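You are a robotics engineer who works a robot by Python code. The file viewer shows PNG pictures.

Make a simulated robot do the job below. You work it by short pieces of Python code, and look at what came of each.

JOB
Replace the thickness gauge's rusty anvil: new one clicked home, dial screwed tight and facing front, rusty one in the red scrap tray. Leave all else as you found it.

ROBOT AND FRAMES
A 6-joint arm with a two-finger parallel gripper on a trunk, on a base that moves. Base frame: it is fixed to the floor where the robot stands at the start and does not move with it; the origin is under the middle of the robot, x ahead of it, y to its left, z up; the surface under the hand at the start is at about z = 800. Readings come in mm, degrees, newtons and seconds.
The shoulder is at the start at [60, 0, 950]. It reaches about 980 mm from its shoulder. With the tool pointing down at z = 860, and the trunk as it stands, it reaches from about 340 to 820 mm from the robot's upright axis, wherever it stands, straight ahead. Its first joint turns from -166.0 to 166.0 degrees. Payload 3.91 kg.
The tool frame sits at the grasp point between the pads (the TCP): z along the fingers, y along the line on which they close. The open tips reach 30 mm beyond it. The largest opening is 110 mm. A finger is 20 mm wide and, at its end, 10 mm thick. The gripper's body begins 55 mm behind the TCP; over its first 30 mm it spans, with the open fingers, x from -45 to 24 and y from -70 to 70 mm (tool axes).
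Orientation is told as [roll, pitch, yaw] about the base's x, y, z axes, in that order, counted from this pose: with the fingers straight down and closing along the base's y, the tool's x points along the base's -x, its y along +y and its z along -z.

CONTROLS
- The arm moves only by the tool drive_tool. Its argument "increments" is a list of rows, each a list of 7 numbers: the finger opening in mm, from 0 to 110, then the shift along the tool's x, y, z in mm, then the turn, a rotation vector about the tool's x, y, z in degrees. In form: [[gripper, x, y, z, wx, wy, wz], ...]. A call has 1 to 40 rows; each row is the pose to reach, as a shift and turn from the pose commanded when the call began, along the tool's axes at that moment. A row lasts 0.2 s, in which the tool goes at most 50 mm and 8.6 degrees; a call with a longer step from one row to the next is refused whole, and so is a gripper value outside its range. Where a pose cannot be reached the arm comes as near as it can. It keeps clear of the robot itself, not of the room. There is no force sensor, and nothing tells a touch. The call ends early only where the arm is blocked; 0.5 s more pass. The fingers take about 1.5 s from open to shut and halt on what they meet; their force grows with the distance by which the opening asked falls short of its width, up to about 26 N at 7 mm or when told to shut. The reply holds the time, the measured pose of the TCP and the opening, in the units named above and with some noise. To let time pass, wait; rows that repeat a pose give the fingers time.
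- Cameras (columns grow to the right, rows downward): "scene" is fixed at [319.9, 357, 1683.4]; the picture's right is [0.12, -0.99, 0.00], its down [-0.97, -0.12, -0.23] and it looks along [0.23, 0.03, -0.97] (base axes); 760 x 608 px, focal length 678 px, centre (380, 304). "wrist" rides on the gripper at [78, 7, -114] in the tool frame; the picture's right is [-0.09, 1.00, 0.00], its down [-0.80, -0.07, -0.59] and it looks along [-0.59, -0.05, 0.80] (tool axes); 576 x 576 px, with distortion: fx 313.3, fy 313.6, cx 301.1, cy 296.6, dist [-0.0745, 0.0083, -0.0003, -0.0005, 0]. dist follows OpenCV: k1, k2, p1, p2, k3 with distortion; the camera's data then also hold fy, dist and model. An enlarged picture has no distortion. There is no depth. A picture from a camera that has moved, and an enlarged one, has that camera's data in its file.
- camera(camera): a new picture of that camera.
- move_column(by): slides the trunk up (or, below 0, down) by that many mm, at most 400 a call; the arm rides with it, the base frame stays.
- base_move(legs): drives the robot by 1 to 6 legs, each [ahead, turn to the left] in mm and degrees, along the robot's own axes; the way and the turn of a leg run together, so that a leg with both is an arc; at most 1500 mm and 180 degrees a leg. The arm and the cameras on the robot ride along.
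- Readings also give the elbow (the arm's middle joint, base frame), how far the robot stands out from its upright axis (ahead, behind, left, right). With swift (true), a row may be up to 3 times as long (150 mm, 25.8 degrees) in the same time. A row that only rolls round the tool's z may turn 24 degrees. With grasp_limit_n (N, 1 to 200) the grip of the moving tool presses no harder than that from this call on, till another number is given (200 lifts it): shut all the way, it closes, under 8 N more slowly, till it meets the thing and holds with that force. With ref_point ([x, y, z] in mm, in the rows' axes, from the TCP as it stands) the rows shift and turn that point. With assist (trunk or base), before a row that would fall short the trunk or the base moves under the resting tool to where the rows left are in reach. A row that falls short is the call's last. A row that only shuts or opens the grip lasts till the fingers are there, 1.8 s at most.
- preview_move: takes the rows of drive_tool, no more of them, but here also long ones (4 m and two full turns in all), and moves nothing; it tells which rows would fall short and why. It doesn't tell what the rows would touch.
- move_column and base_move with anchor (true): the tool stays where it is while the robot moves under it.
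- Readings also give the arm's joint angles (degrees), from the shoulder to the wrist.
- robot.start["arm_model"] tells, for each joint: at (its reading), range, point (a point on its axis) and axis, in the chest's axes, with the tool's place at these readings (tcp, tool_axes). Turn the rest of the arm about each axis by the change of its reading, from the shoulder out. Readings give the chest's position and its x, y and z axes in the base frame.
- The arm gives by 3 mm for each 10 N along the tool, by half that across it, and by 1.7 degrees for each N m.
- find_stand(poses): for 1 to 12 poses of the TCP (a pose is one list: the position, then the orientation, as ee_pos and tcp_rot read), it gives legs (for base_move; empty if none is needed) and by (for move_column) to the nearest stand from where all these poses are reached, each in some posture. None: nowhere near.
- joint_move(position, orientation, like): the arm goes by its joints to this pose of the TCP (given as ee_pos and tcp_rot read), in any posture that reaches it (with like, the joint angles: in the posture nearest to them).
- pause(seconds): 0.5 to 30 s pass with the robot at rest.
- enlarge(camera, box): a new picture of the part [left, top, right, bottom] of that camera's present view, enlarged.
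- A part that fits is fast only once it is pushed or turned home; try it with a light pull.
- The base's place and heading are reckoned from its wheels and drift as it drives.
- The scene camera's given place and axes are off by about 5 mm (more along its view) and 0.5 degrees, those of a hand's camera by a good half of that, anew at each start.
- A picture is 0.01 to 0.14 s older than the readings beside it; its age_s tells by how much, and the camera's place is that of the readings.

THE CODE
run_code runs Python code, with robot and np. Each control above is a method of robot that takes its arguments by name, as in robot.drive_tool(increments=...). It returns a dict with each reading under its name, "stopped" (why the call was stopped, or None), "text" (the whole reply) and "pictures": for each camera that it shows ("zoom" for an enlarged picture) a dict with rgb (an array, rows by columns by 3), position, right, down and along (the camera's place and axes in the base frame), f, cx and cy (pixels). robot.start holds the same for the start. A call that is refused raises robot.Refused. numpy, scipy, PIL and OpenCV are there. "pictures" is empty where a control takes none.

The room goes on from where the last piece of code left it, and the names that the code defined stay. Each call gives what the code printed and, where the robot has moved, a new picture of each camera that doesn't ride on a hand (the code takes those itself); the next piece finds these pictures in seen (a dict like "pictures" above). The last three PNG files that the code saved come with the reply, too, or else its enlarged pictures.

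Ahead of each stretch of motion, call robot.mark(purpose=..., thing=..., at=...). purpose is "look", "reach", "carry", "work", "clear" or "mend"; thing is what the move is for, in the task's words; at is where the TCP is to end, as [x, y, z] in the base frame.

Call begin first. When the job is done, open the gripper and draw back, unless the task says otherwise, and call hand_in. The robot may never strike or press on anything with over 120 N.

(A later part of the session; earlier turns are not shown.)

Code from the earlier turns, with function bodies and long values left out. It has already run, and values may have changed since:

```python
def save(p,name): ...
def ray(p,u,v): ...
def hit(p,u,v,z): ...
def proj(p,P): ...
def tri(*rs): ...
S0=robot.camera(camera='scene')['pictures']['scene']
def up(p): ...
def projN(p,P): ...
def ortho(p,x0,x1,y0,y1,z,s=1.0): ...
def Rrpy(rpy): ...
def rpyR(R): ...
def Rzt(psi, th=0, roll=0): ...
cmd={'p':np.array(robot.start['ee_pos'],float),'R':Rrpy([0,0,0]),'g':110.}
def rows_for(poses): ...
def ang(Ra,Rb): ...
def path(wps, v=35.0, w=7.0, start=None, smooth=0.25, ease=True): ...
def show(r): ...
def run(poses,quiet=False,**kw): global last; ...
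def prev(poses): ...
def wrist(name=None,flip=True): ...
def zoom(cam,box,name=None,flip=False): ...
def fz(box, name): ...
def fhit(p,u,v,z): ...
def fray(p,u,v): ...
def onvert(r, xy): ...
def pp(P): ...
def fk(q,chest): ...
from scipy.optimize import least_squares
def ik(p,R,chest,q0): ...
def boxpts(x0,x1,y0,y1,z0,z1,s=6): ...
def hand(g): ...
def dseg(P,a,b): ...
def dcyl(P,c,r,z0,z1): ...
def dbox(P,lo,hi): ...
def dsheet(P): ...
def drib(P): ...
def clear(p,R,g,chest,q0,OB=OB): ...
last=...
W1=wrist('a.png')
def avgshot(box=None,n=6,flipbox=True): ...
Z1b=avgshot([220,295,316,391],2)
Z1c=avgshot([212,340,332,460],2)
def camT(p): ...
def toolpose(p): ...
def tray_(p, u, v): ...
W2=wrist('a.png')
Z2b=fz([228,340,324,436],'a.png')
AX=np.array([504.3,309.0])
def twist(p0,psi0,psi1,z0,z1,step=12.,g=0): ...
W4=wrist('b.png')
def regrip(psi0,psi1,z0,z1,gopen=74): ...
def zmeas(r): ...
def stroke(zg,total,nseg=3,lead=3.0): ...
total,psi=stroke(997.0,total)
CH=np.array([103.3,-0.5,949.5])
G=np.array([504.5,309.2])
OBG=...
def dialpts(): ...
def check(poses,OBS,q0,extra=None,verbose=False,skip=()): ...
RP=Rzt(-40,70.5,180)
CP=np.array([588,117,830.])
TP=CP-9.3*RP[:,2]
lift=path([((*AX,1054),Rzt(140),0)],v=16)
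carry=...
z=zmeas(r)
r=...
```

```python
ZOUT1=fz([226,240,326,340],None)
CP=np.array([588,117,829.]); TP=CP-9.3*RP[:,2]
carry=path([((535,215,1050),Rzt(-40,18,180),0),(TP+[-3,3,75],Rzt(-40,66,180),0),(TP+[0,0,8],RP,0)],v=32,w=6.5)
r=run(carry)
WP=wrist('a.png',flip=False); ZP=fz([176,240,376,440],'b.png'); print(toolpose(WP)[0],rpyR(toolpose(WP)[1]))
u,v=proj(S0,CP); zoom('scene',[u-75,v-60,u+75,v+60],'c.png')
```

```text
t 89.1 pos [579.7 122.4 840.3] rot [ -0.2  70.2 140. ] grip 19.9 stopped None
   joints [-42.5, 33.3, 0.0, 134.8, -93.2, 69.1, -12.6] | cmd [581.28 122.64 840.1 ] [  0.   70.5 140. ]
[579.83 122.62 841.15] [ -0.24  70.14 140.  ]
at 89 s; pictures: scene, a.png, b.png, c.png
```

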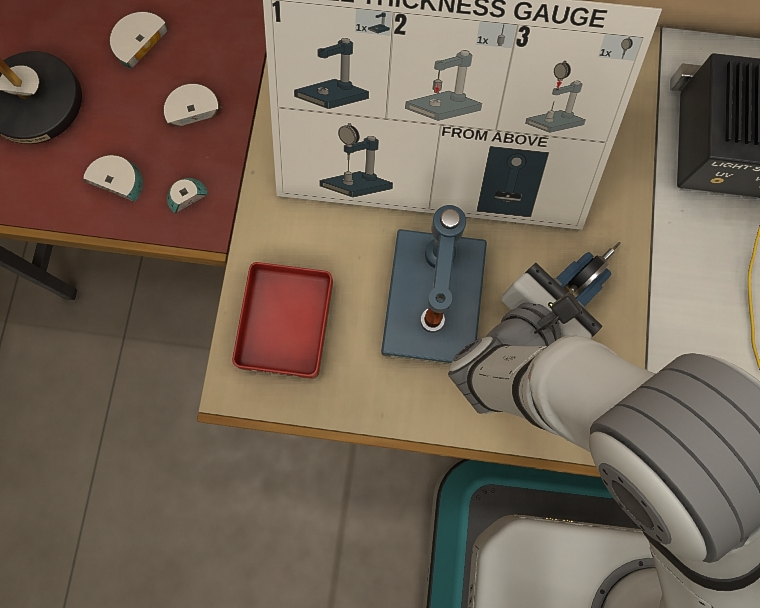

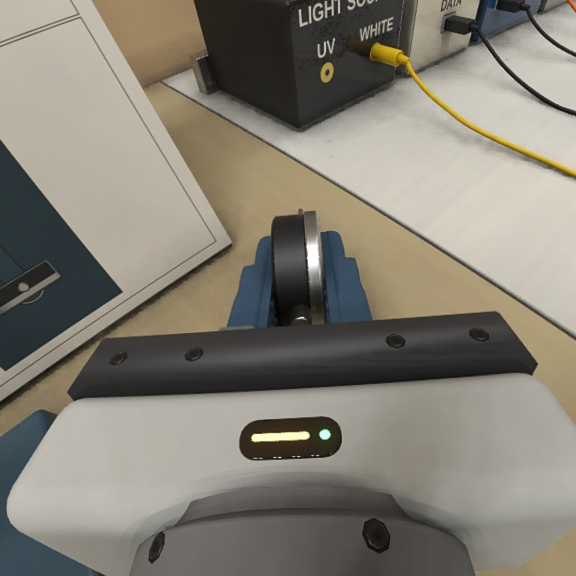

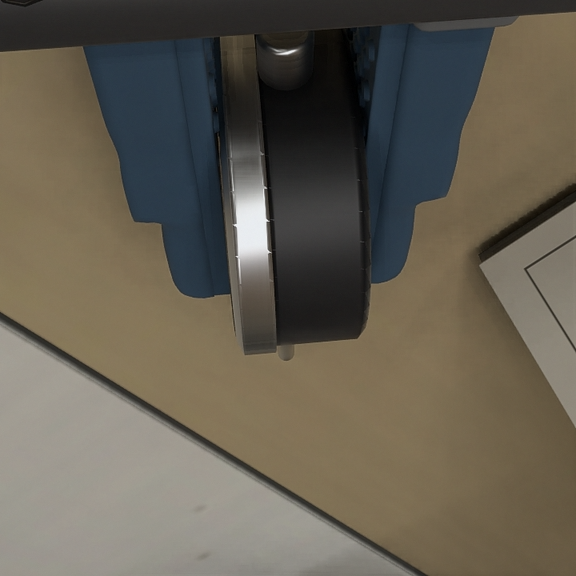

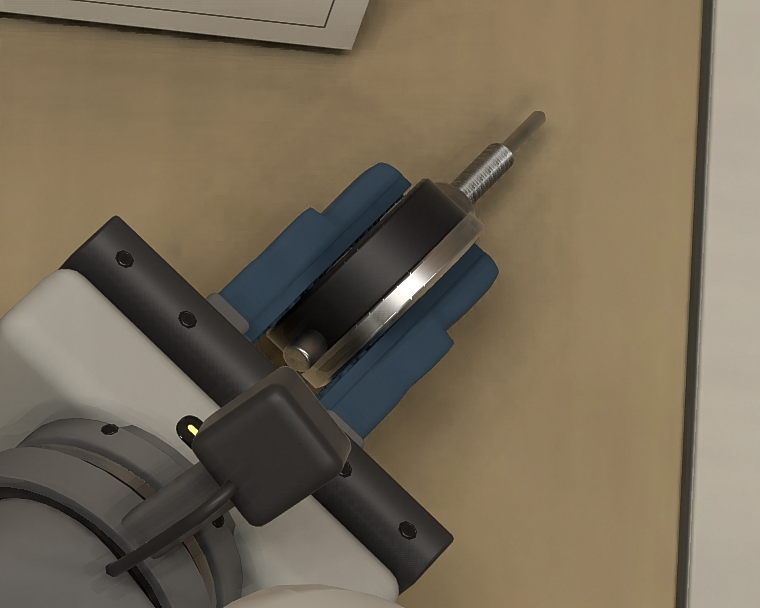

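```python
print('sheet corner',tri(fray(W1,381,289),fray(W4,411,264),fray(W2,155,290),fray(ZP,480,262)))
r=run([(TP+[0,0,4],RP,0),(TP+[0,0,1],RP,0),(TP+[0,0,-1.2],RP,0)])
ZP2=fz([176,240,376,440],'a.png'); print(toolpose(ZP2)[0],rpyR(toolpose(ZP2)[1]))
```

```text
sheet corner (array([659.45, 117.39, 802.67]), [0.7630357688381145, 0.9342836787449319, 0.354414466926429, 1.189692736687539])
t 89.9 pos [580.9 123.5 832. ] rot [  0.   70.5 140.1] grip 19.9 stopped None
   joints [-42.5, 34.9, 0.0, 134.3, -93.7, 69.4, -11.4] | cmd [581.28 122.64 830.9 ] [  0.   70.5 140. ]
[580.73 122.32 831.99] [  0.41  70.54 140.46]
at 90 s; pictures: scene, a.png
```

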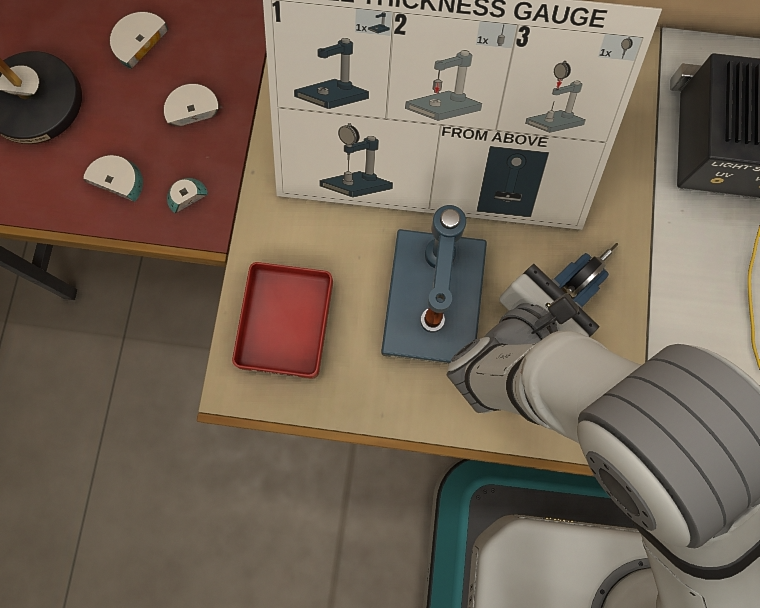

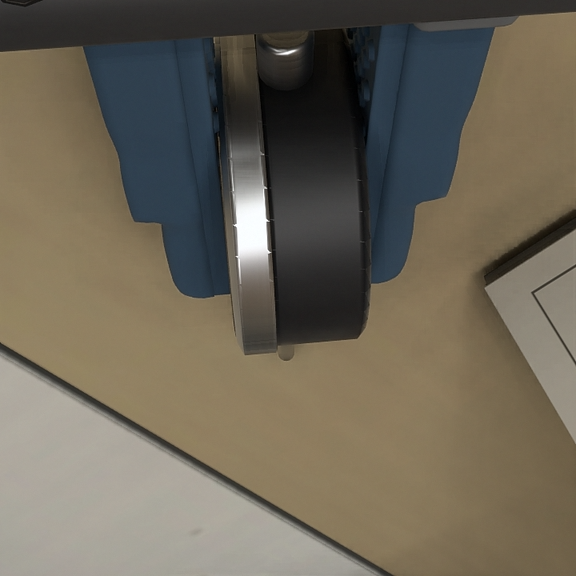

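```python
robot.mark(purpose='clear',thing='dial',at=list(TP+[0,0,90]))
PARK=(cmd['p'].copy(),cmd['R'].copy())
r=run([(cmd['p'],RP,g) for g in (22,27,32,38)])
ZP3=fz([176,240,376,440],'a.png'); print(toolpose(ZP3)[0],rpyR(toolpose(ZP3)[1]))
SP=zoom('scene',[u-75,v-60,u+75,v+60],'c.png')
```

```text
t 91.5 pos [580.8 123.1 830.3] rot [  0.1  70.6 140.2] grip 38.5 stopped None
   joints [-42.6, 35.1, 0.0, 134.4, -93.6, 69.7, -11.2] | cmd [581.28 122.64 830.9 ] [  0.   70.5 140. ]
[580.87 123.46 832.1 ] [  0.31  70.61 140.35]
at 92 s; pictures: scene, a.png, c.png
```

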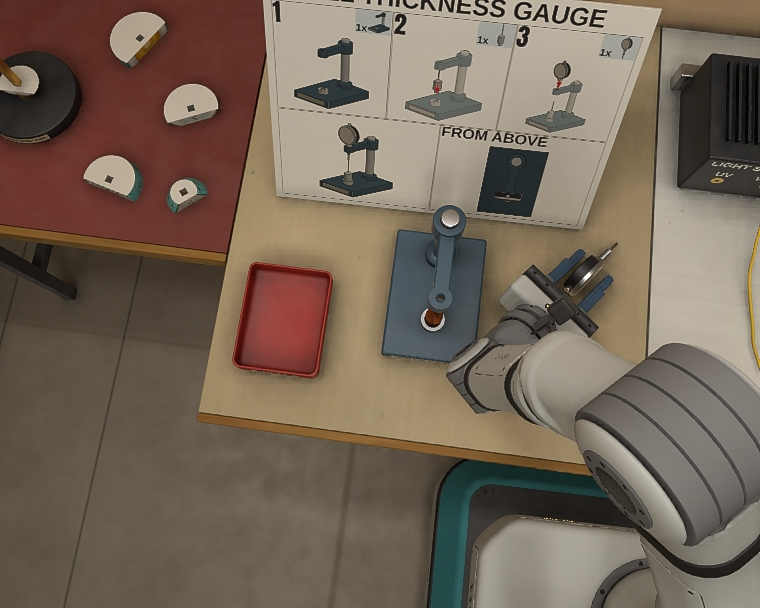

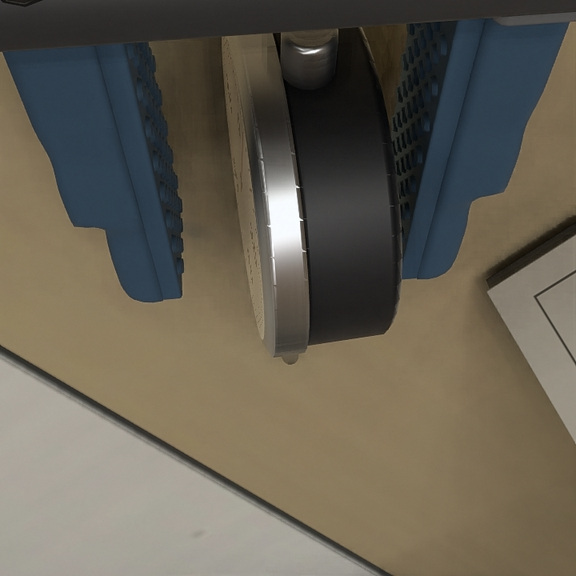

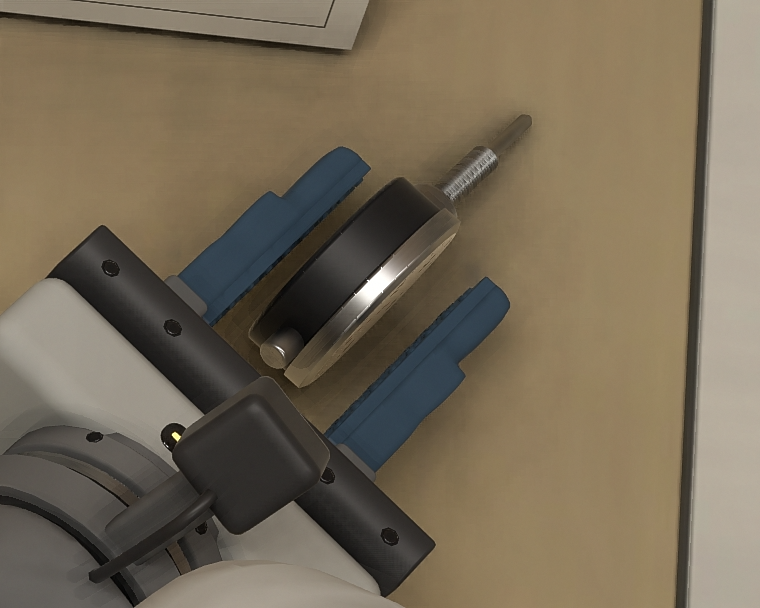

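```python
OBD=dict(OBG); OBD['dial']=lambda P:np.minimum(dcyl(P,CP[:2],32,800,860),dseg(P,CP,CP+RP[:,2]*84)-5)
OBD['anvil']=lambda P:np.minimum(dcyl(P,G,11.5,830,860),dcyl(P,G,1.5,830,904))
TH=52.; RA=Rzt(-8,TH); XA=np.array([504.4,309.0,850.]); TA=XA-22*RA[:,2]
PRE=TA-42*RA[:,2]
B=path([(TP+[-12,10,62],Rzt(-40,66,180),44),((520,165,965),Rzt(-35,48,215),44),((455,255,965),Rzt(-15,45,320),44),(PRE,RA,44)],v=30,w=7.8)
q=check(B,OBD,last['joint angles'],skip=[('fing','dial')]); prev(B)
q=check([(TA,RA,44),(TA+[0,0,15],RA,22)],OBD,q,skip=[('fing','dial')])
```

```text
n 26 q end [-69.  17.   0. 134. -80.  51. 143.] max dq [ 2.  5.  0.  0.  5.  2. 13.]
[((13.5, 0), ('motor', 'table')), ((17.2, 21), ('fing', 'garm')), ((17.3, 0), ('fing', 'table')), ((19.7, 22), ('fing', 'anvil')), ((25.2, 0), ('house', 'gbase')), ((27.1, 0), ('body', 'gbase')), ((27.4, 0), ('body', 'dial'))]
every row is in reach
n 2 q end [-64.  19.   0. 133. -85.  49. 144.] max dq [0. 2. 0. 0. 2. 0. 3.]
[((-0.7, 1), ('fing', 'anvil')), ((6.6, 0), ('fing', 'sock')), ((15.2, 0), ('fing', 'gbase')), ((18.7, 1), ('motor', 'garm')), ((31.6, 1), ('body', 'garm')), ((32.7, 1), ('fing', 'garm')), ((36.2, 0), ('fing', 'table'))]
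at 92 s; pictures: scene
```

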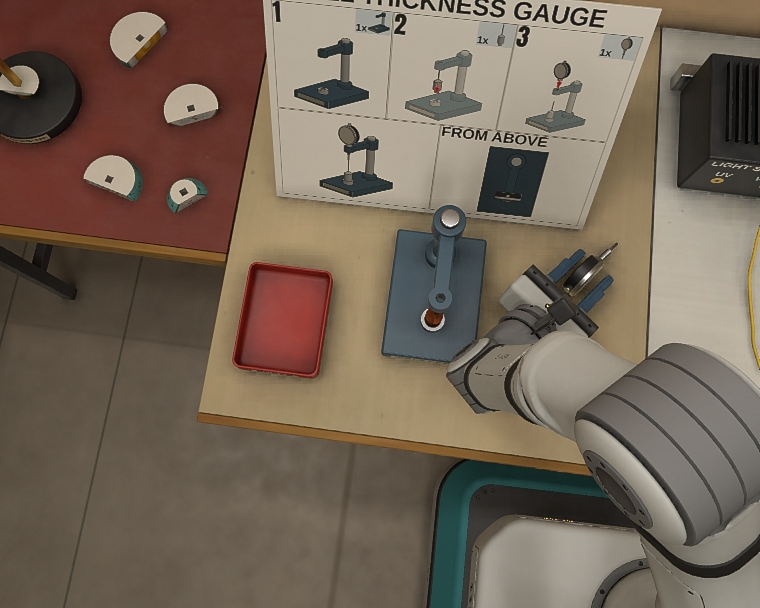

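```python
nD=RP[:,1]
def ddial(P):
    Q=P-CP; a=Q@nD; rr=np.linalg.norm(Q-a[:,None]*nD,axis=1)-30; b=np.abs(a)-14
    d=np.hypot(np.maximum(rr,0),np.maximum(b,0))+np.minimum(np.maximum(rr,b),0)
    return np.minimum(d,dseg(P,CP-RP[:,2]*34,CP+RP[:,2]*82)-5)
OBD['dial']=ddial
PRE=TA-30*RA[:,2]+np.array([-12,1.7,-4.])
B1=path([(TP+[-14,12,45],RP,46),(TP+[-25,21,85],Rzt(-40,64,180),46),((510,175,965),Rzt(-35,48,220),44),((440,260,950),Rzt(-15,46,325),44),(PRE,RA,44)],v=30,w=7.8)
q=check(B1,OBD,last['joint angles']); prev(B1)
```

```text
n 27 q end [-69.  18.   0. 135. -81.  51. 146.] max dq [ 2.  6.  0.  1.  5.  3. 13.]
[((5.6, 0), ('fing', 'dial')), ((12.6, 0), ('motor', 'table')), ((17.2, 0), ('fing', 'table')), ((21.8, 26), ('fing', 'anvil')), ((22.1, 3), ('house', 'garm')), ((23.9, 0), ('house', 'gbase')), ((25.7, 0), ('body', 'gbase'))]
every row is in reach
at 92 s; pictures: scene
```

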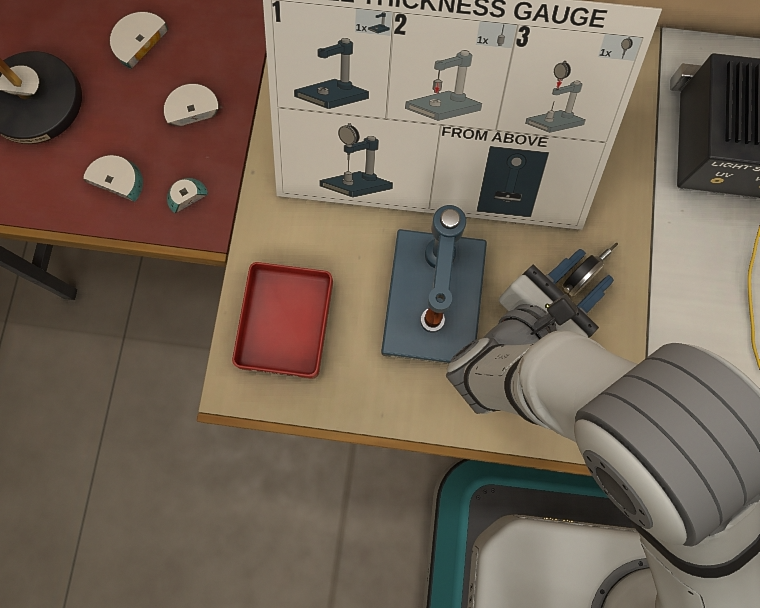

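```python
robot.mark(purpose='reach',thing='rusty anvil',at=list(TA))
r=run(B1)
WA=wrist('a.png'); ZA1=fz([196,240,366,410],'b.png'); print(toolpose(WA)[0],rpyR(toolpose(WA)[1]))
```

```text
t 97.3 pos [450.7 317.7 877.9] rot [  0.  -51.9  -8. ] grip 44.2 stopped None
   joints [-69.2, 18.5, 0.0, 134.7, -80.8, 51.1, 145.5] | cmd [451.82 316.4  878.01] [ -0. -52.  -8.]
[451.83 316.98 877.09] [ -0.07 -51.95  -7.91]
at 97 s; pictures: scene, a.png, b.png
```

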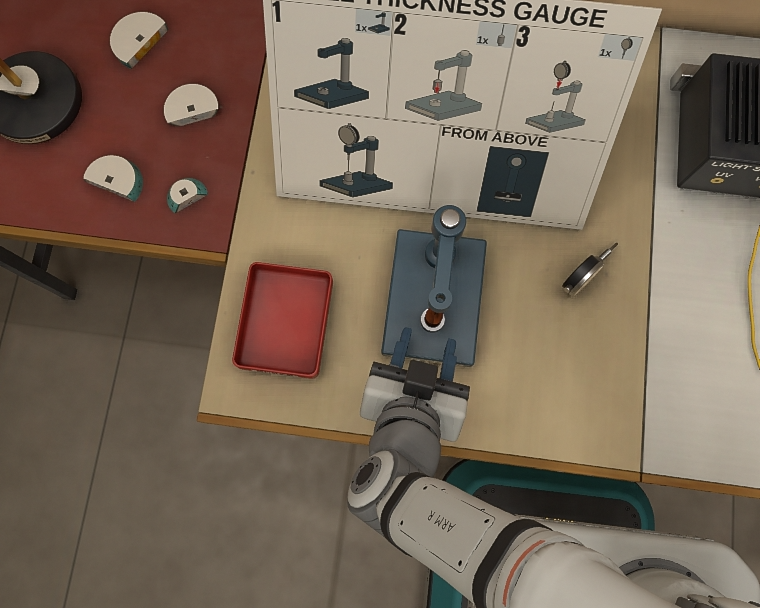

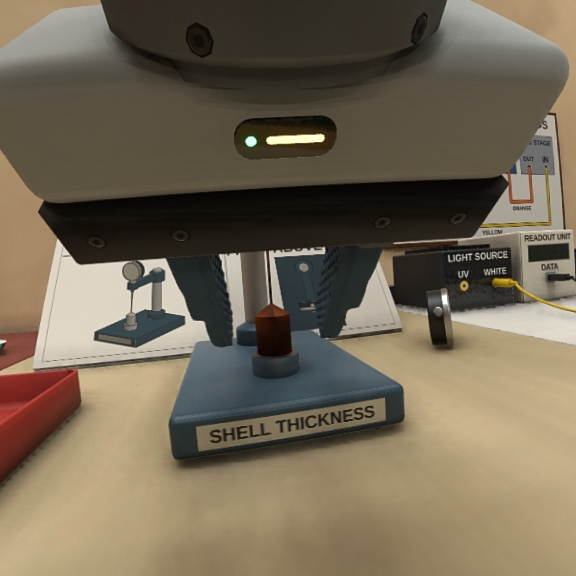

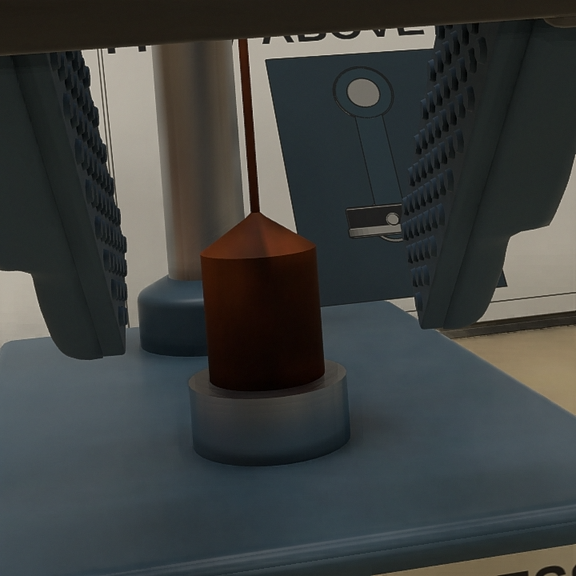

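```python
AXY=np.array([504.4,309.0])
for n,uv in dict(nb=(255,212),shL=(201,258),shR=(316,248),botL=(209,381),botR=(326,371),soL=(188,382),soR=(346,370),sbL=(193,447),sbR=(351,433)).items():
    P,d=onvert(fray(ZA1,*uv),AXY); print(n,P,round(d,2))
print(tri(fray(ZA1,255,212),fray(Z1b,299,515),fray(Z2b,288,385)))
```

```text
nb [504.56 309.89 866.42] 0.9
shL [505.76 320.25 858.78] 11.33
shR [502.15 299.47 859.1 ] 9.79
botL [505.77 320.38 836.11] 11.47
botR [502.07 299.17 836.36] 10.1
soL [505.92 324.22 836.35] 15.3
soR [500.96 295.67 836.4 ] 13.77
sbL [505.92 324.16 824.32] 15.23
sbR [500.91 295.53 824.72] 13.91
(array([504.66, 309.62, 866.2 ]), [0.31859743150858455, 0.6790930734666268, 0.45145557001066816])
at 97 s; pictures: none, as the robot has not moved
```

```python
XA=np.array([504.5,309.2,851.]); TA=XA-22*RA[:,2]
B=path([(TA,RA,34)],v=14)
r=run(B,quiet=True); ZA2=fz([196,240,366,410],'a.png'); ZA2h=fz([224,285,324,385],None); print(toolpose(ZA2)[0],rpyR(toolpose(ZA2)[1]))
r=run([(TA,RA,0)])
ZA3=fz([196,240,366,410],'b.png'); ZA3h=fz([224,285,324,385],None); print(toolpose(ZA3)[0],rpyR(toolpose(ZA3)[1]))
u,v=proj(S0,XA); SB=[u-62,v-50,u+63,v+50]; SA3=zoom('scene',SB,'c.png')
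```

```text
[485.03 311.94 864.03] [  0.11 -51.89  -8.04]
t 99.5 pos [486.8 312.2 864.2] rot [  0.1 -51.8  -7.9] grip 20.9 stopped None
   joints [-63.9, 21.2, 0.0, 133.4, -86.7, 48.4, 147.1] | cmd [487.33 311.61 864.54] [  0. -52.  -8.]
[485.2  313.49 864.43] [  0.08 -51.89  -7.86]
at 100 s; pictures: scene, a.png, b.png, c.png
```

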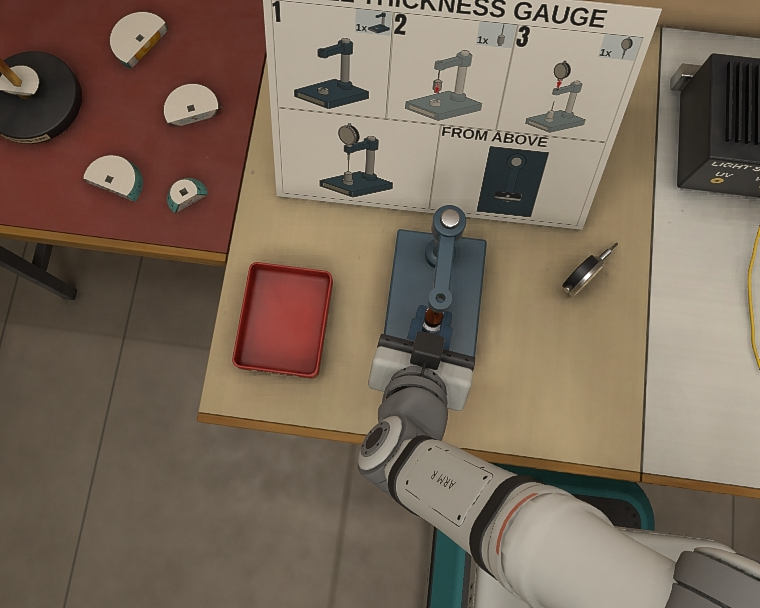

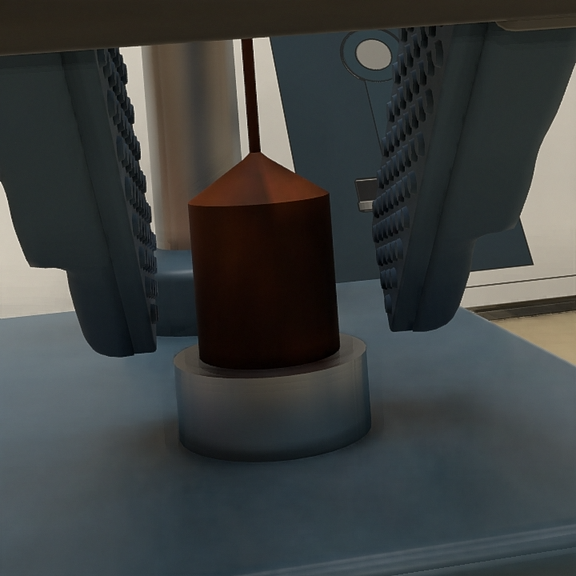

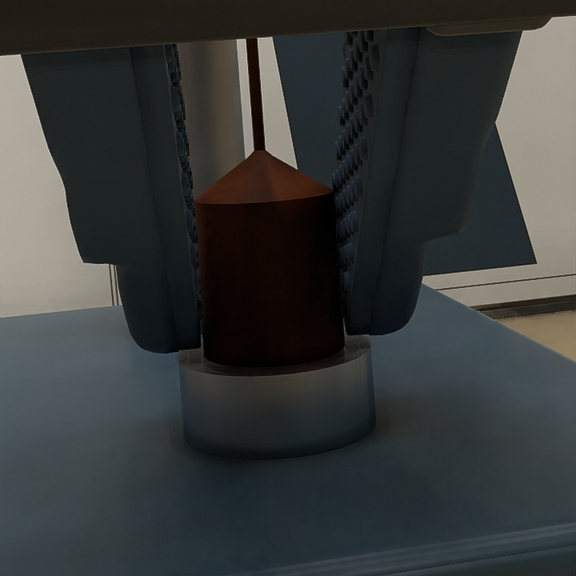

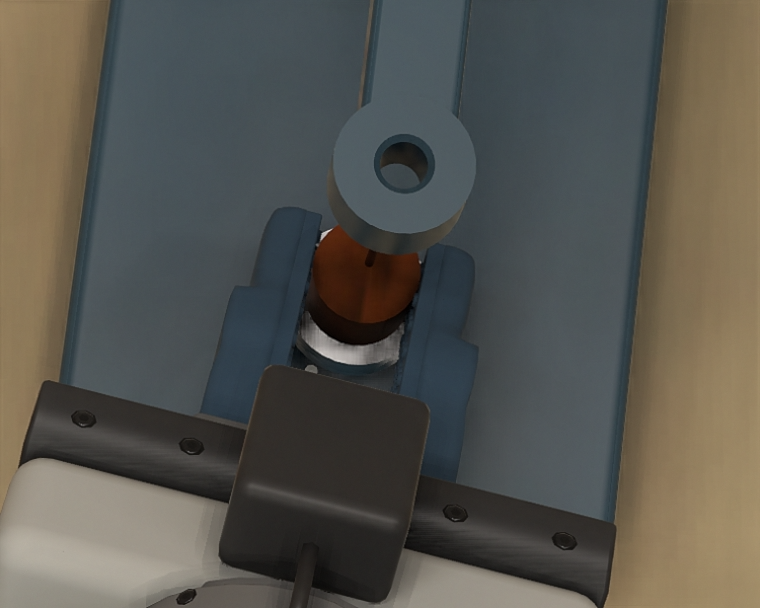

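```python
TA2=TA+np.array([0.1,0.8,0])
robot.mark(purpose='work',thing='rusty anvil',at=list(TA2+[0,0,16]))
r=run([(TA2+[0,0,dz],RA,0) for dz in (1,2.5,4,5.5,7)])
ZA4=fz([196,240,366,410],'a.png'); print(toolpose(ZA4)[0],rpyR(toolpose(ZA4)[1]))
```

```text
t 100.9 pos [486.5 312.6 871.8] rot [  0.  -51.8  -8. ] grip 20.9 stopped None
   joints [-63.9, 20.2, 0.0, 133.2, -85.5, 48.5, 145.3] | cmd [487.43 312.41 871.54] [  0. -52.  -8.]
[487.27 312.44 871.52] [ -0.02 -51.8   -7.8 ]
at 101 s; pictures: scene, a.png
```

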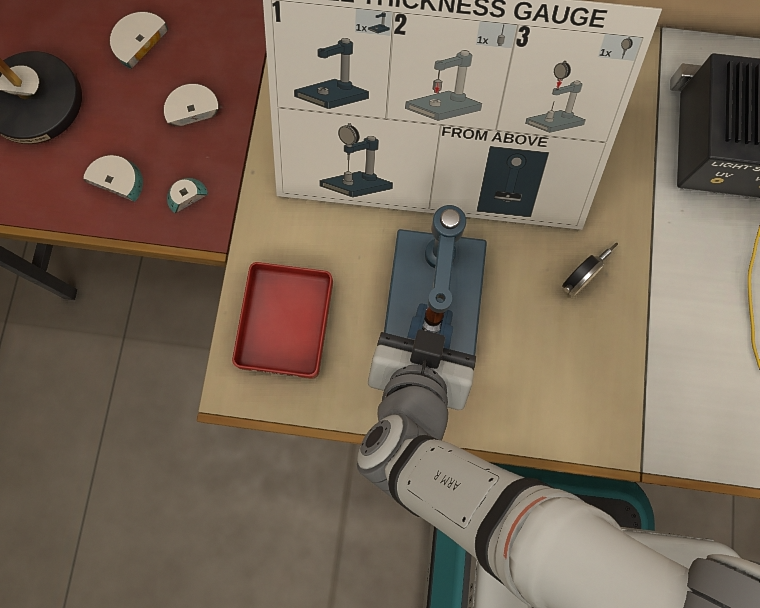

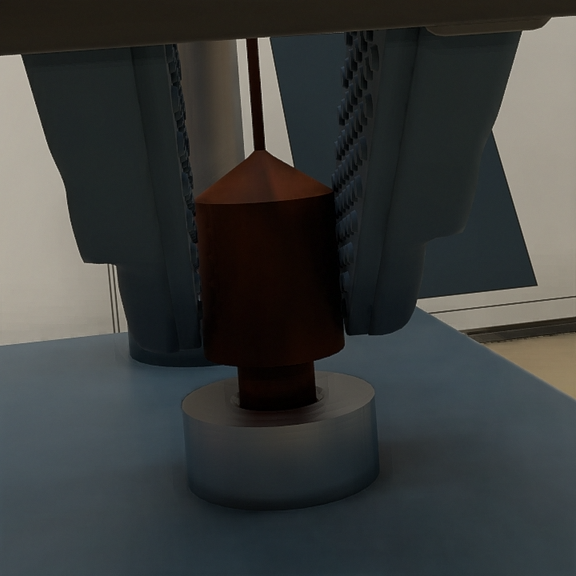

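```python
r=run([(TA2+[0,0,dz],RA,0) for dz in (10,13.5,16)])
ZA5=fz([196,260,366,430],'a.png'); ZA5h=fz([224,325,324,425],'b.png'); ZA5t=fz([224,275,324,375],None); print(toolpose(ZA5)[0],rpyR(toolpose(ZA5)[1])); SA5=zoom('scene',SB,'c.png')
```

```text
t 102.0 pos [486.1 312.  881.9] rot [  0.  -51.8  -8. ] grip 20.9 stopped None
   joints [-63.9, 18.9, 0.0, 132.9, -84.2, 48.7, 143.3] | cmd [487.43 312.41 880.54] [  0. -52.  -8.]
[486.16 312.05 880.06] [ -0.07 -51.81  -7.8 ]
at 102 s; pictures: scene, a.png, b.png, c.png
```

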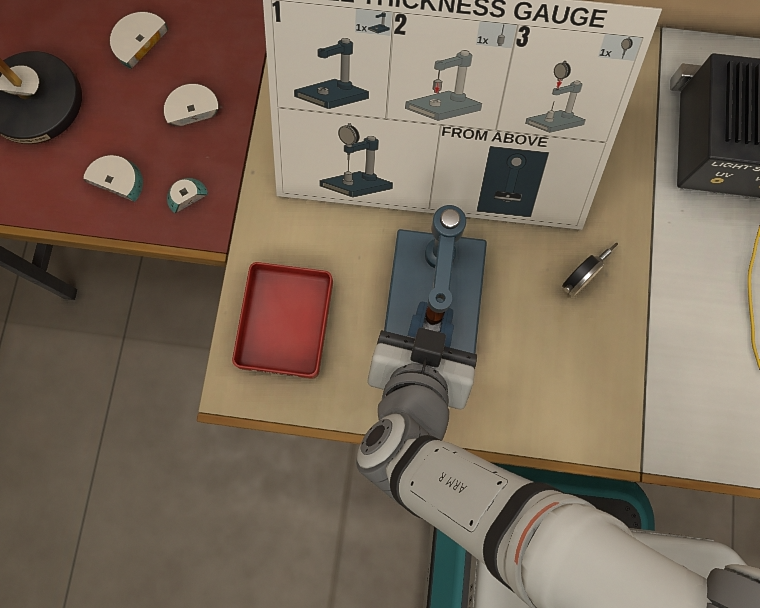

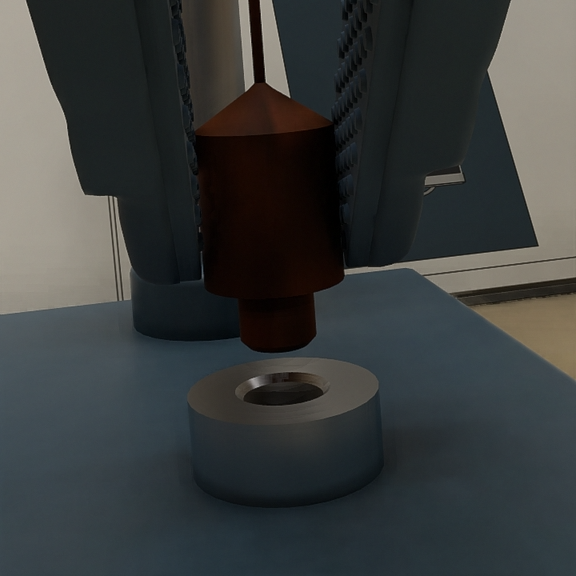

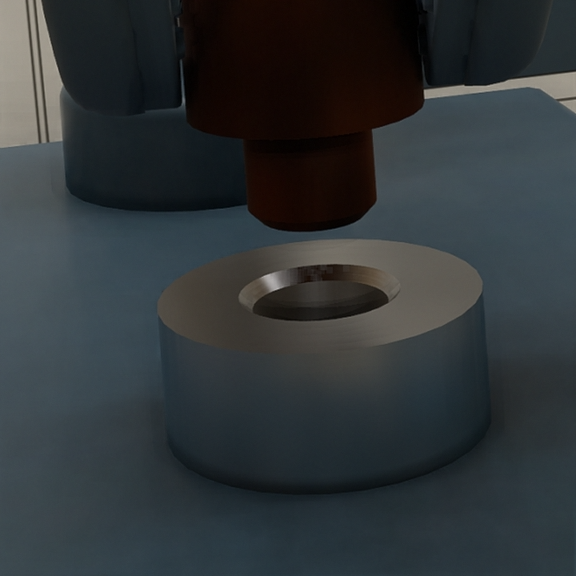

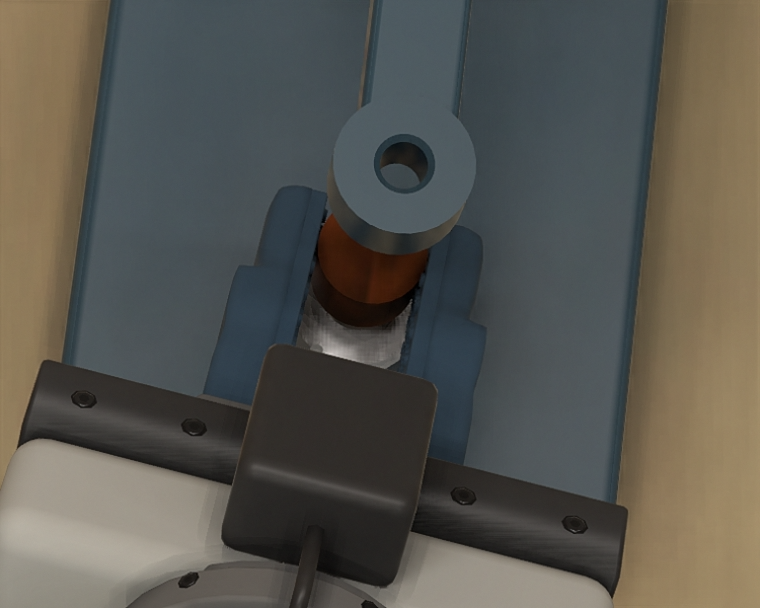

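```python
REF=(cmd['p'].copy(),cmd['R'].copy())
print('tray far right rim',tri(fray(W1,167,365),fray(W4,135,364),fray(WA,77,371)))
for z in (822,): print([fhit(W1,*uv,z) for uv in [(85,366),(169,364),(157,481),(60,485)]])
def anvilpts():
    up_=RA.T@np.array([0,0,1.]); c=np.array([0,0,22.]); e1=np.array([0,1.,0]); e2=np.cross(up_,e1); out=[]
    for h,rr in [(-24.5,5.8),(-15.5,10.6),(-4,10.6),(7.5,10.6),(15,1),(25,1),(35,1),(45,1),(52,1)]:
        for t in np.radians(np.arange(0,360,30)): out.append(c+h*up_+rr*(np.cos(t)*e1+np.sin(t)*e2))
    return np.array(out)
OB2={k:v for k,v in OBD.items() if k!='anvil'}
RT=Rzt(0,-22); XT=np.array([476,503,817.5]); TT=XT-22*RT[:,2]
B=path([(cmd['p']+[-45,8,4],RA,0),((440,400,925),Rzt(-4,25),0),(TT+[-2,-8,55],Rzt(0,-15),0),(TT,RT,0)],v=30,w=7)
q=check(B,OB2,last['joint angles'],anvilpts()); prev(B)
```

```text
tray far right rim (array([549.37, 441.07, 825.6 ]), [0.2875986698392558, 1.9738277849499812, 1.688013128607308])
[array([556.75, 554.63, 822.  ]), array([552.02, 440.  , 822.  ]), array([416.42, 440.7 , 822.  ]), array([416.98, 550.45, 822.  ])]
n 16 q end [-52.  46.   0.  78.  18.  71.  44.] max dq [ 3.  5.  0.  6. 12.  6. 13.]
[((-1.0, 15), ('held', 'tray')), ((2.0, 15), ('held', 'table')), ((2.3, 15), ('fing', 'tray')), ((5.3, 15), ('fing', 'table')), ((9.1, 0), ('held', 'sock')), ((9.4, 0), ('held', 'garm')), ((20.8, 0), ('fing', 'sock'))]
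every row is in reach
at 102 s; pictures: scene
```

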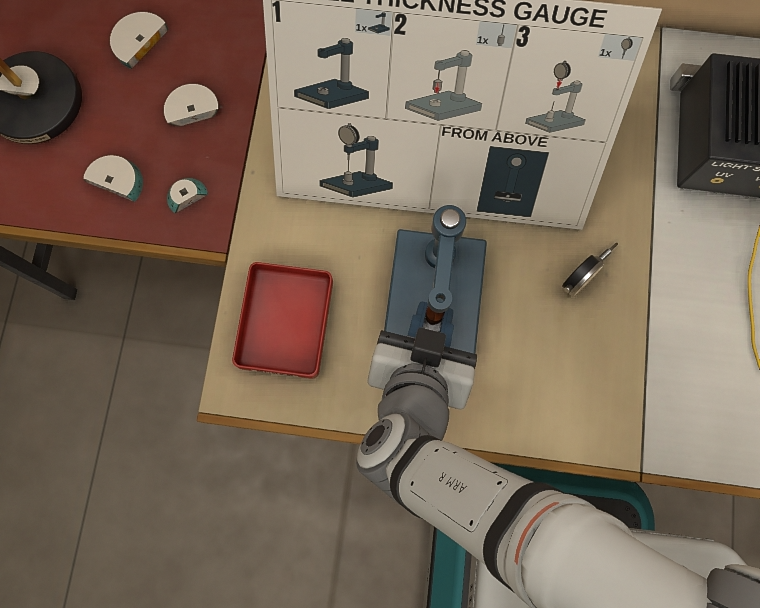

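```python
XT=np.array([472,497,818.5]); TT=XT-22*RT[:,2]
B=path([(cmd['p']+[-45,8,4],RA,0),((440,400,925),Rzt(-4,25),0),(TT+[-2,-6,50],Rzt(0,-16),0),(TT+[0,0,8],RT,0)],v=30,w=7)+[(TT+[0,0,3],RT,0),(TT,RT,0)]
robot.mark(purpose='carry',thing='rusty anvil',at=list(TT))
r=run(B)
wrist('a.png')
```

```text
t 105.6 pos [479.8 496.8 839.1] rot [ 0.  22.2  0. ] grip 20.9 stopped None
   joints [-51.6, 44.5, 0.0, 80.1, 18.3, 70.5, 43.0] | cmd [480.24 497.   838.9 ] [ 0. 22.  0.]
at 106 s; pictures: scene, a.png
```

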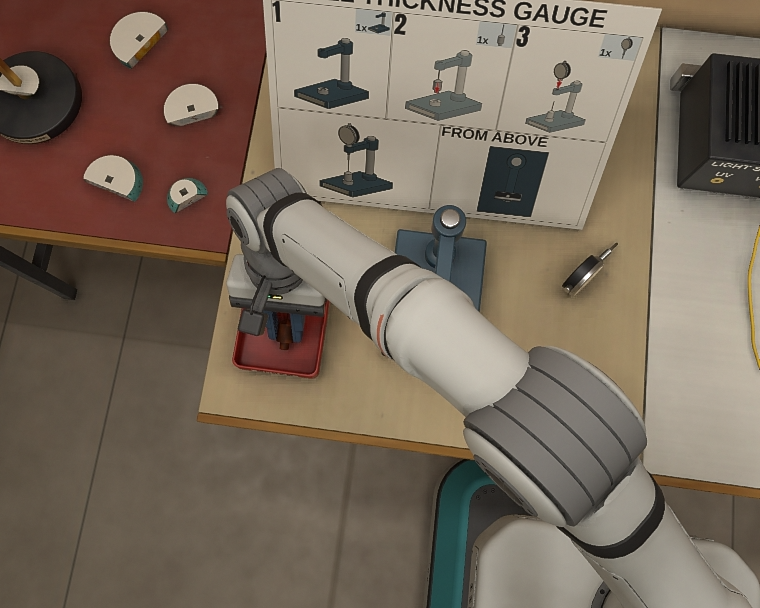

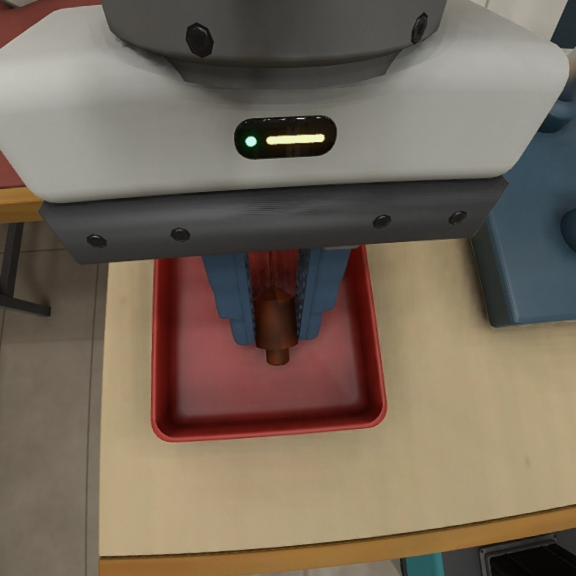

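```python
def dsheet(P):
    o=np.array([660,0,800.]); u=np.array([150,0,262.]); L=np.linalg.norm(u); u/=L; n=np.array([u[2],0,-u[0]])
    Q=np.stack([(P-o)@u,P[:,1],(P-o)@n],1); return dbox(Q,[0,115,-2],[L,540,5])
def drib(P):
    s=(P[:,0]-838+0.29*(P[:,2]-803))*0.96; return np.where((s>0)&(P[:,1]<198),np.hypot(s,198-P[:,1]),np.maximum(np.maximum(s,198-P[:,1]),np.maximum(P[:,2]-1030,(660+0.57*(P[:,2]-800))-P[:,0])))
NA=np.array([923,244.]); BU=np.array([920,150.]); WALL=986.
OBH=dict(wall=lambda P:WALL-P[:,0],sheet=dsheet,rib=drib,bush=lambda P:dcyl(P,BU,16.5,800,869),holder=lambda P:dbox(P,[877,107,800],[962,280,818]),light=lambda P:dbox(P,[740,-175,800],[905,-10,884]),table=OBG['table'],dial=ddial,garm=OBG['garm'],col=OBG['col'])
for az in (62,66,70,74,78):
    for th in (48,52,55,58):
        R=Rzt(az,th); p=np.array([*NA,844.5])-R[:,2]*22
        q,e,c=clear(p,R,38,CH,[-5,60,0,55,55,60,-95],OBH); print(az,th,np.round(q),c[:4])
```

```text
62 48 [ -8.  55.   0.  65.  59.  44. -93.] [(-14.8, ('arm', 'sheet')), (6.8, ('body', 'rib')), (9.2, ('body', 'bush')), (12.9, ('house', 'rib'))]
62 52 [  -7.   55.    0.   68.   67.   44. -100.] [(-6.5, ('arm', 'sheet')), (4.0, ('body', 'bush')), (4.4, ('body', 'rib')), (12.4, ('house', 'rib'))]
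62 55 [  -7.   55.    0.   69.   72.   45. -105.] [(-0.6, ('arm', 'sheet')), (0.0, ('body', 'bush')), (3.0, ('body', 'rib')), (9.0, ('fing', 'bush'))]
62 58 [  -6.   55.    0.   70.   77.   46. -110.] [(-4.0, ('body', 'bush')), (1.5, ('body', 'rib')), (4.9, ('arm', 'sheet')), (5.6, ('fing', 'bush'))]
66 48 [ -7.  56.   0.  62.  58.  49. -94.] [(-8.9, ('arm', 'sheet')), (9.2, ('body', 'bush')), (11.3, ('body', 'rib')), (13.7, ('fing', 'holder'))]
66 52 [  -7.   56.    0.   64.   64.   49. -100.] [(-0.4, ('arm', 'sheet')), (4.0, ('body', 'bush')), (9.1, ('body', 'rib')), (13.7, ('fing', 'holder'))]
66 55 [  -6.   57.    0.   66.   69.   49. -105.] [(0.0, ('body', 'bush')), (5.6, ('arm', 'sheet')), (7.6, ('body', 'rib')), (10.5, ('fing', 'bush'))]
66 58 [  -6.   57.    0.   67.   74.   50. -109.] [(-4.0, ('body', 'bush')), (6.1, ('body', 'rib')), (6.6, ('fing', 'bush')), (8.7, ('house', 'bush'))]
70 48 [ -7.  58.   0.  59.  56.  53. -94.] [(-3.8, ('arm', 'sheet')), (9.2, ('body', 'bush')), (11.3, ('body', 'wall')), (13.7, ('fing', 'holder'))]
70 52 [  -6.   58.    0.   60.   62.   53. -100.] [(4.0, ('body', 'bush')), (4.9, ('arm', 'sheet')), (12.9, ('body', 'wall')), (13.2, ('body', 'rib'))]
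70 55 [  -6.   58.    0.   62.   67.   53. -104.] [(0.0, ('body', 'bush')), (11.0, ('arm', 'sheet')), (11.8, ('body', 'rib')), (11.8, ('fing', 'bush'))]
70 58 [  -5.   59.    0.   63.   71.   54. -108.] [(-4.0, ('body', 'bush')), (8.1, ('fing', 'bush')), (8.5, ('house', 'bush')), (10.6, ('body', 'rib'))]
74 48 [ -7.  60.   0.  54.  54.  57. -95.] [(0.5, ('arm', 'sheet')), (7.1, ('body', 'wall')), (9.3, ('body', 'bush')), (13.7, ('fing', 'holder'))]
74 52 [  -6.   60.    0.   56.   60.   58. -100.] [(4.0, ('body', 'bush')), (8.4, ('body', 'wall')), (9.3, ('arm', 'sheet')), (13.7, ('fing', 'holder'))]
74 55 [  -5.   60.    0.   57.   64.   58. -104.] [(0.0, ('body', 'bush')), (9.3, ('body', 'wall')), (12.9, ('fing', 'bush')), (13.7, ('fing', 'holder'))]
74 58 [  -5.   61.    0.   58.   68.   59. -107.] [(-3.2, ('body', 'bush')), (8.5, ('house', 'bush')), (8.8, ('fing', 'bush')), (10.2, ('body', 'wall'))]
78 48 [ -6.  62.   0.  50.  53.  62. -96.] [(3.1, ('body', 'wall')), (4.1, ('arm', 'sheet')), (9.6, ('body', 'bush')), (12.1, ('house', 'wall'))]
78 52 [  -5.   63.    0.   51.   58.   62. -100.] [(4.1, ('body', 'bush')), (4.1, ('body', 'wall')), (13.0, ('arm', 'sheet')), (13.4, ('house', 'wall'))]
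78 55 [  -5.   63.    0.   52.   62.   63. -103.] [(0.0, ('body', 'bush')), (4.8, ('body', 'wall')), (13.6, ('fing', 'bush')), (13.7, ('fing', 'holder'))]
78 58 [  -4.   63.    0.   53.   66.   63. -106.] [(-1.9, ('body', 'bush')), (5.5, ('body', 'wall')), (8.5, ('house', 'bush')), (9.6, ('fing', 'bush'))]
at 106 s; pictures: none, as the robot has not moved
```

```python
RH=Rzt(74,52); XH=np.array([*NA,845.5]); TH_=XH-22*RH[:,2]; hd=np.array([np.cos(np.radians(74)),np.sin(np.radians(74)),0])
PH1=TH_-hd*115+np.array([0,0,60.]); PH2=TH_-hd*45+np.array([0,0,24.]); print(TH_,PH1,PH2)
st=(TT,RT,38)
B=path([(TT+[0,-5,70],Rzt(0,-18),40),((470,400,1000),Rzt(8,-5),42),((490,240,1030),Rzt(25,5),44),((640,40,1010),Rzt(55,28),44),((810,20,955),Rzt(72,48),44),(PH1,RH,44)],start=st,v=38,w=7.5)
OBA=dict(OBH); OBA['tray']=OBG['tray']
q=check(B,OBA,last['joint angles']); prev(B)
q=check(path([(PH2,RH,40),(TH_,RH,36)],start=B[-1],v=12),OBA,q)
```

```text
[918.22 227.34 859.04] [886.52 116.79 919.04] [905.82 184.08 883.04]
n 27 q end [   3.   50.    0.   66.   58.   64. -105.] max dq [ 7.  6.  0.  7.  7.  4. 15.]
[((10.2, 0), ('fing', 'tray')), ((13.9, 26), ('cam', 'light')), ((15.5, 0), ('fing', 'table')), ((24.8, 26), ('fing', 'bush')), ((32.2, 7), ('fing', 'garm')), ((36.3, 25), ('body', 'sheet')), ((40.1, 26), ('body', 'wall'))]
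every row is in reach
n 13 q end [  -6.   60.    0.   56.   60.   58. -100.] max dq [1. 1. 0. 1. 0. 1. 1.]
[((2.8, 4), ('fing', 'bush')), ((5.0, 12), ('body', 'bush')), ((5.6, 2), ('cam', 'light')), ((8.4, 12), ('body', 'wall')), ((9.5, 12), ('arm', 'sheet')), ((14.7, 12), ('fing', 'holder')), ((18.3, 12), ('body', 'rib'))]
at 106 s; pictures: scene
```

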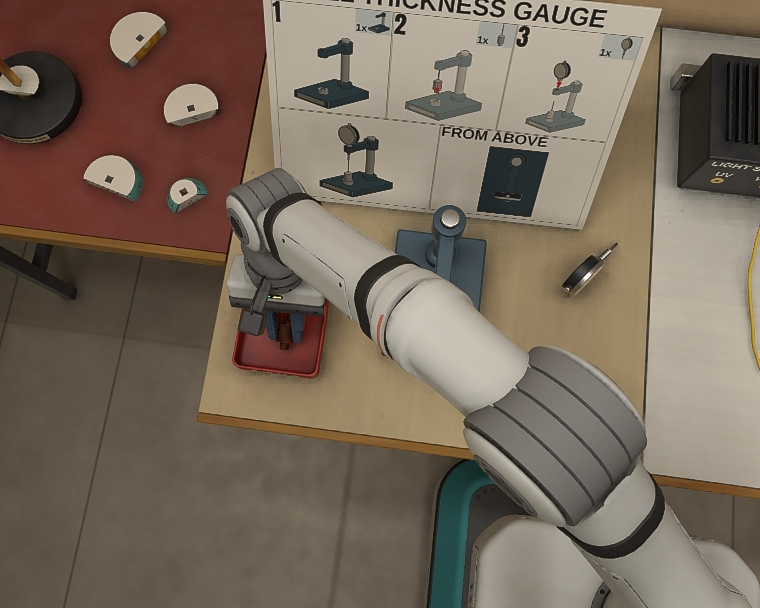

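```python
PH1=TH_-hd*112+np.array([0,0,70.])
robot.mark(purpose='clear',thing='rusty anvil',at=list(TT+[0,-5,70]))
r=run([(TT,RT,38)],quiet=True)
wrist('b.png')
B=path([(TT+[0,-3,70],Rzt(0,-18),40),((470,400,1005),Rzt(8,-5),42),((490,240,1035),Rzt(25,5),44),((640,40,1015),Rzt(55,28),46),((810,20,965),Rzt(72,48),48),(PH1,RH,48)],v=38,w=7.5)
robot.mark(purpose='reach',thing='new anvil',at=list(TH_))
r=run(B)
WH1=wrist('a.png'); ZH1=fz([196,260,396,460],'c.png'); print(toolpose(WH1)[0],rpyR(toolpose(WH1)[1]))
```

```text
t 112.4 pos [886.7 120.6 925.5] rot [  0.3 -51.8  73.8] grip 47.9 stopped None
   joints [3.0, 49.9, 0.0, 65.7, 58.0, 64.8, -103.6] | cmd [887.35 119.67 929.04] [ -0. -52.  74.]
[887.14 119.94 925.77] [  0.14 -51.95  73.86]
at 112 s; pictures: scene, b.png, a.png, c.png
```

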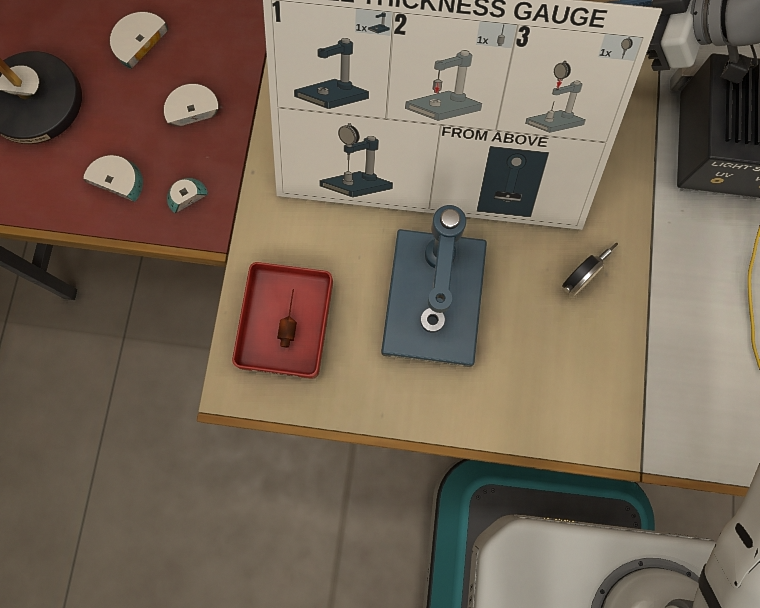

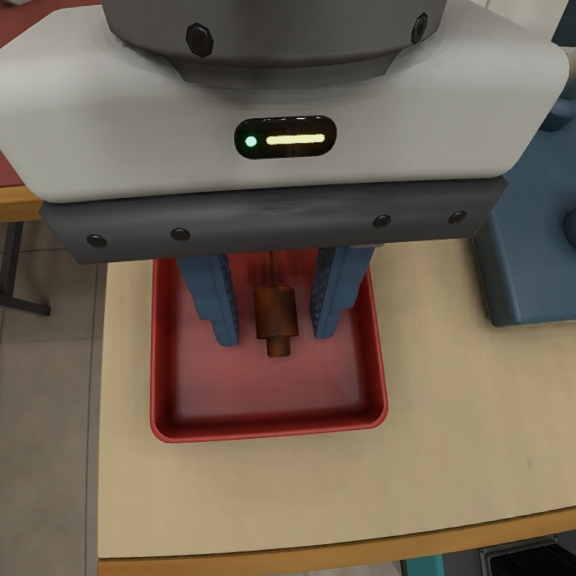

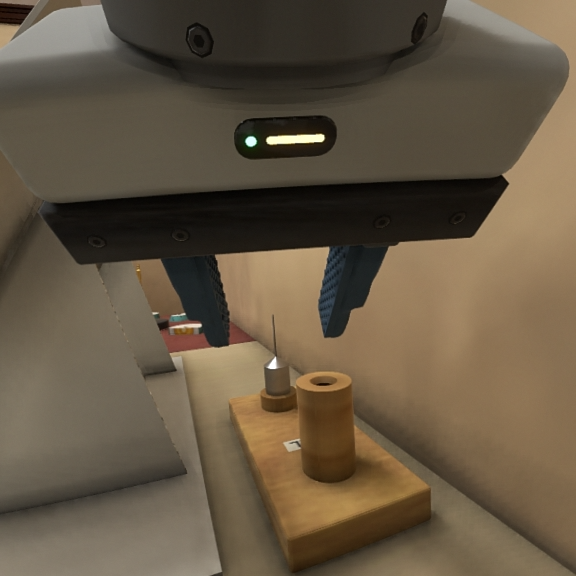

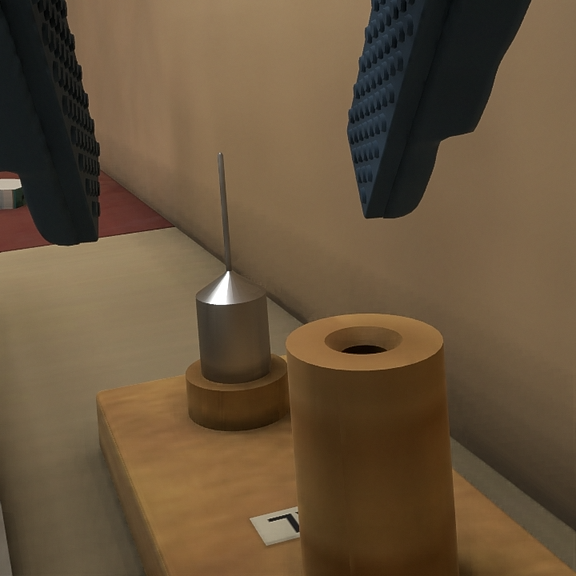

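```python
ZH1h=fz([232,308,332,408],'a.png')
ZH1w=fz([376,376,576,576],'b.png')
def fproj(p,P): return 576-proj(p,P)
def fit_anvil(p,feat,x0):
    def model(x):
        c=np.array(x[:3]); v=c[:2]-p['position'][:2]; v/=np.linalg.norm(v); l=np.array([-v[1],v[0],0]); z=np.array([0,0,1.])
        return dict(tip=c+67.6*z,nb=c+30.6*z,shL=c+23*z+10.6*l,shR=c+23*z-10.6*l,bL=c+10.6*l,bR=c-10.6*l)
    f=lambda x:np.concatenate([fproj(p,model(x)[k])-np.array(uv) for k,uv in feat.items()])
    s=least_squares(f,x0); return s.x,s.fun
print(fit_anvil(ZH1,dict(tip=(220,152),nb=(229,271),shL=(196,299),shR=(267,292),bL=(202,373),bR=(271,367)),[923,244,828]))
for z in (815,817): print(z,'holder top corners',fhit(WH1,290,541,z),fhit(WH1,431,488,z),fhit(ZH1,97,396,z))
print('holder bottom',fhit(WH1,292,572,800),fhit(WH1,431,517,800))
for z in (866,868,870): print(z,'bush top',fhit(ZH1,365,341,z),np.linalg.norm(fhit(ZH1,286,348,z)-fhit(ZH1,444,334,z)))
print('bush base',fhit(WH1,328,467,817))
print('edge',fhit(ZH1,176,227,800),fhit(ZH1,300,321,800),fhit(ZH1,452,438,800),fhit(WH1,545,575,800))
print('rib',fhit(WH1,186,474,803),'foot',fhit(WH1,220,574,803))
```

```text
(array([925.35, 241.98, 830.45]), array([ 0.74, -0.8 ,  0.34,  0.31,  0.57, -0.54, -1.43,  1.25, -0.04,
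       -0.47, -0.22,  0.25]))
815 holder top corners [882.84 111.96 815.  ] [962.69 110.73 815.  ] [888.39 281.33 815.  ]
817 holder top corners [882.16 109.93 817.  ] [960.69 108.73 817.  ] [887.62 276.48 817.  ]
holder bottom [882.39 111.02 800.  ] [960.81 108.96 800.  ]
866 bush top [927.06 157.53 866.  ] 34.39108265483527
868 bush top [924.61 152.69 868.  ] 33.39568228855921
870 bush top [922.16 147.85 870.  ] 32.40028192228316
bush base [922.24 149.34 817.  ]
edge [998.44 575.27 800.  ] [994.42 354.22 800.  ] [991.49 228.71 800.  ] [977.54  62.02 800.  ]
rib [842.43 201.06 803.  ] foot [851.65 119.61 803.  ]
at 112 s; pictures: a.png, b.png
```

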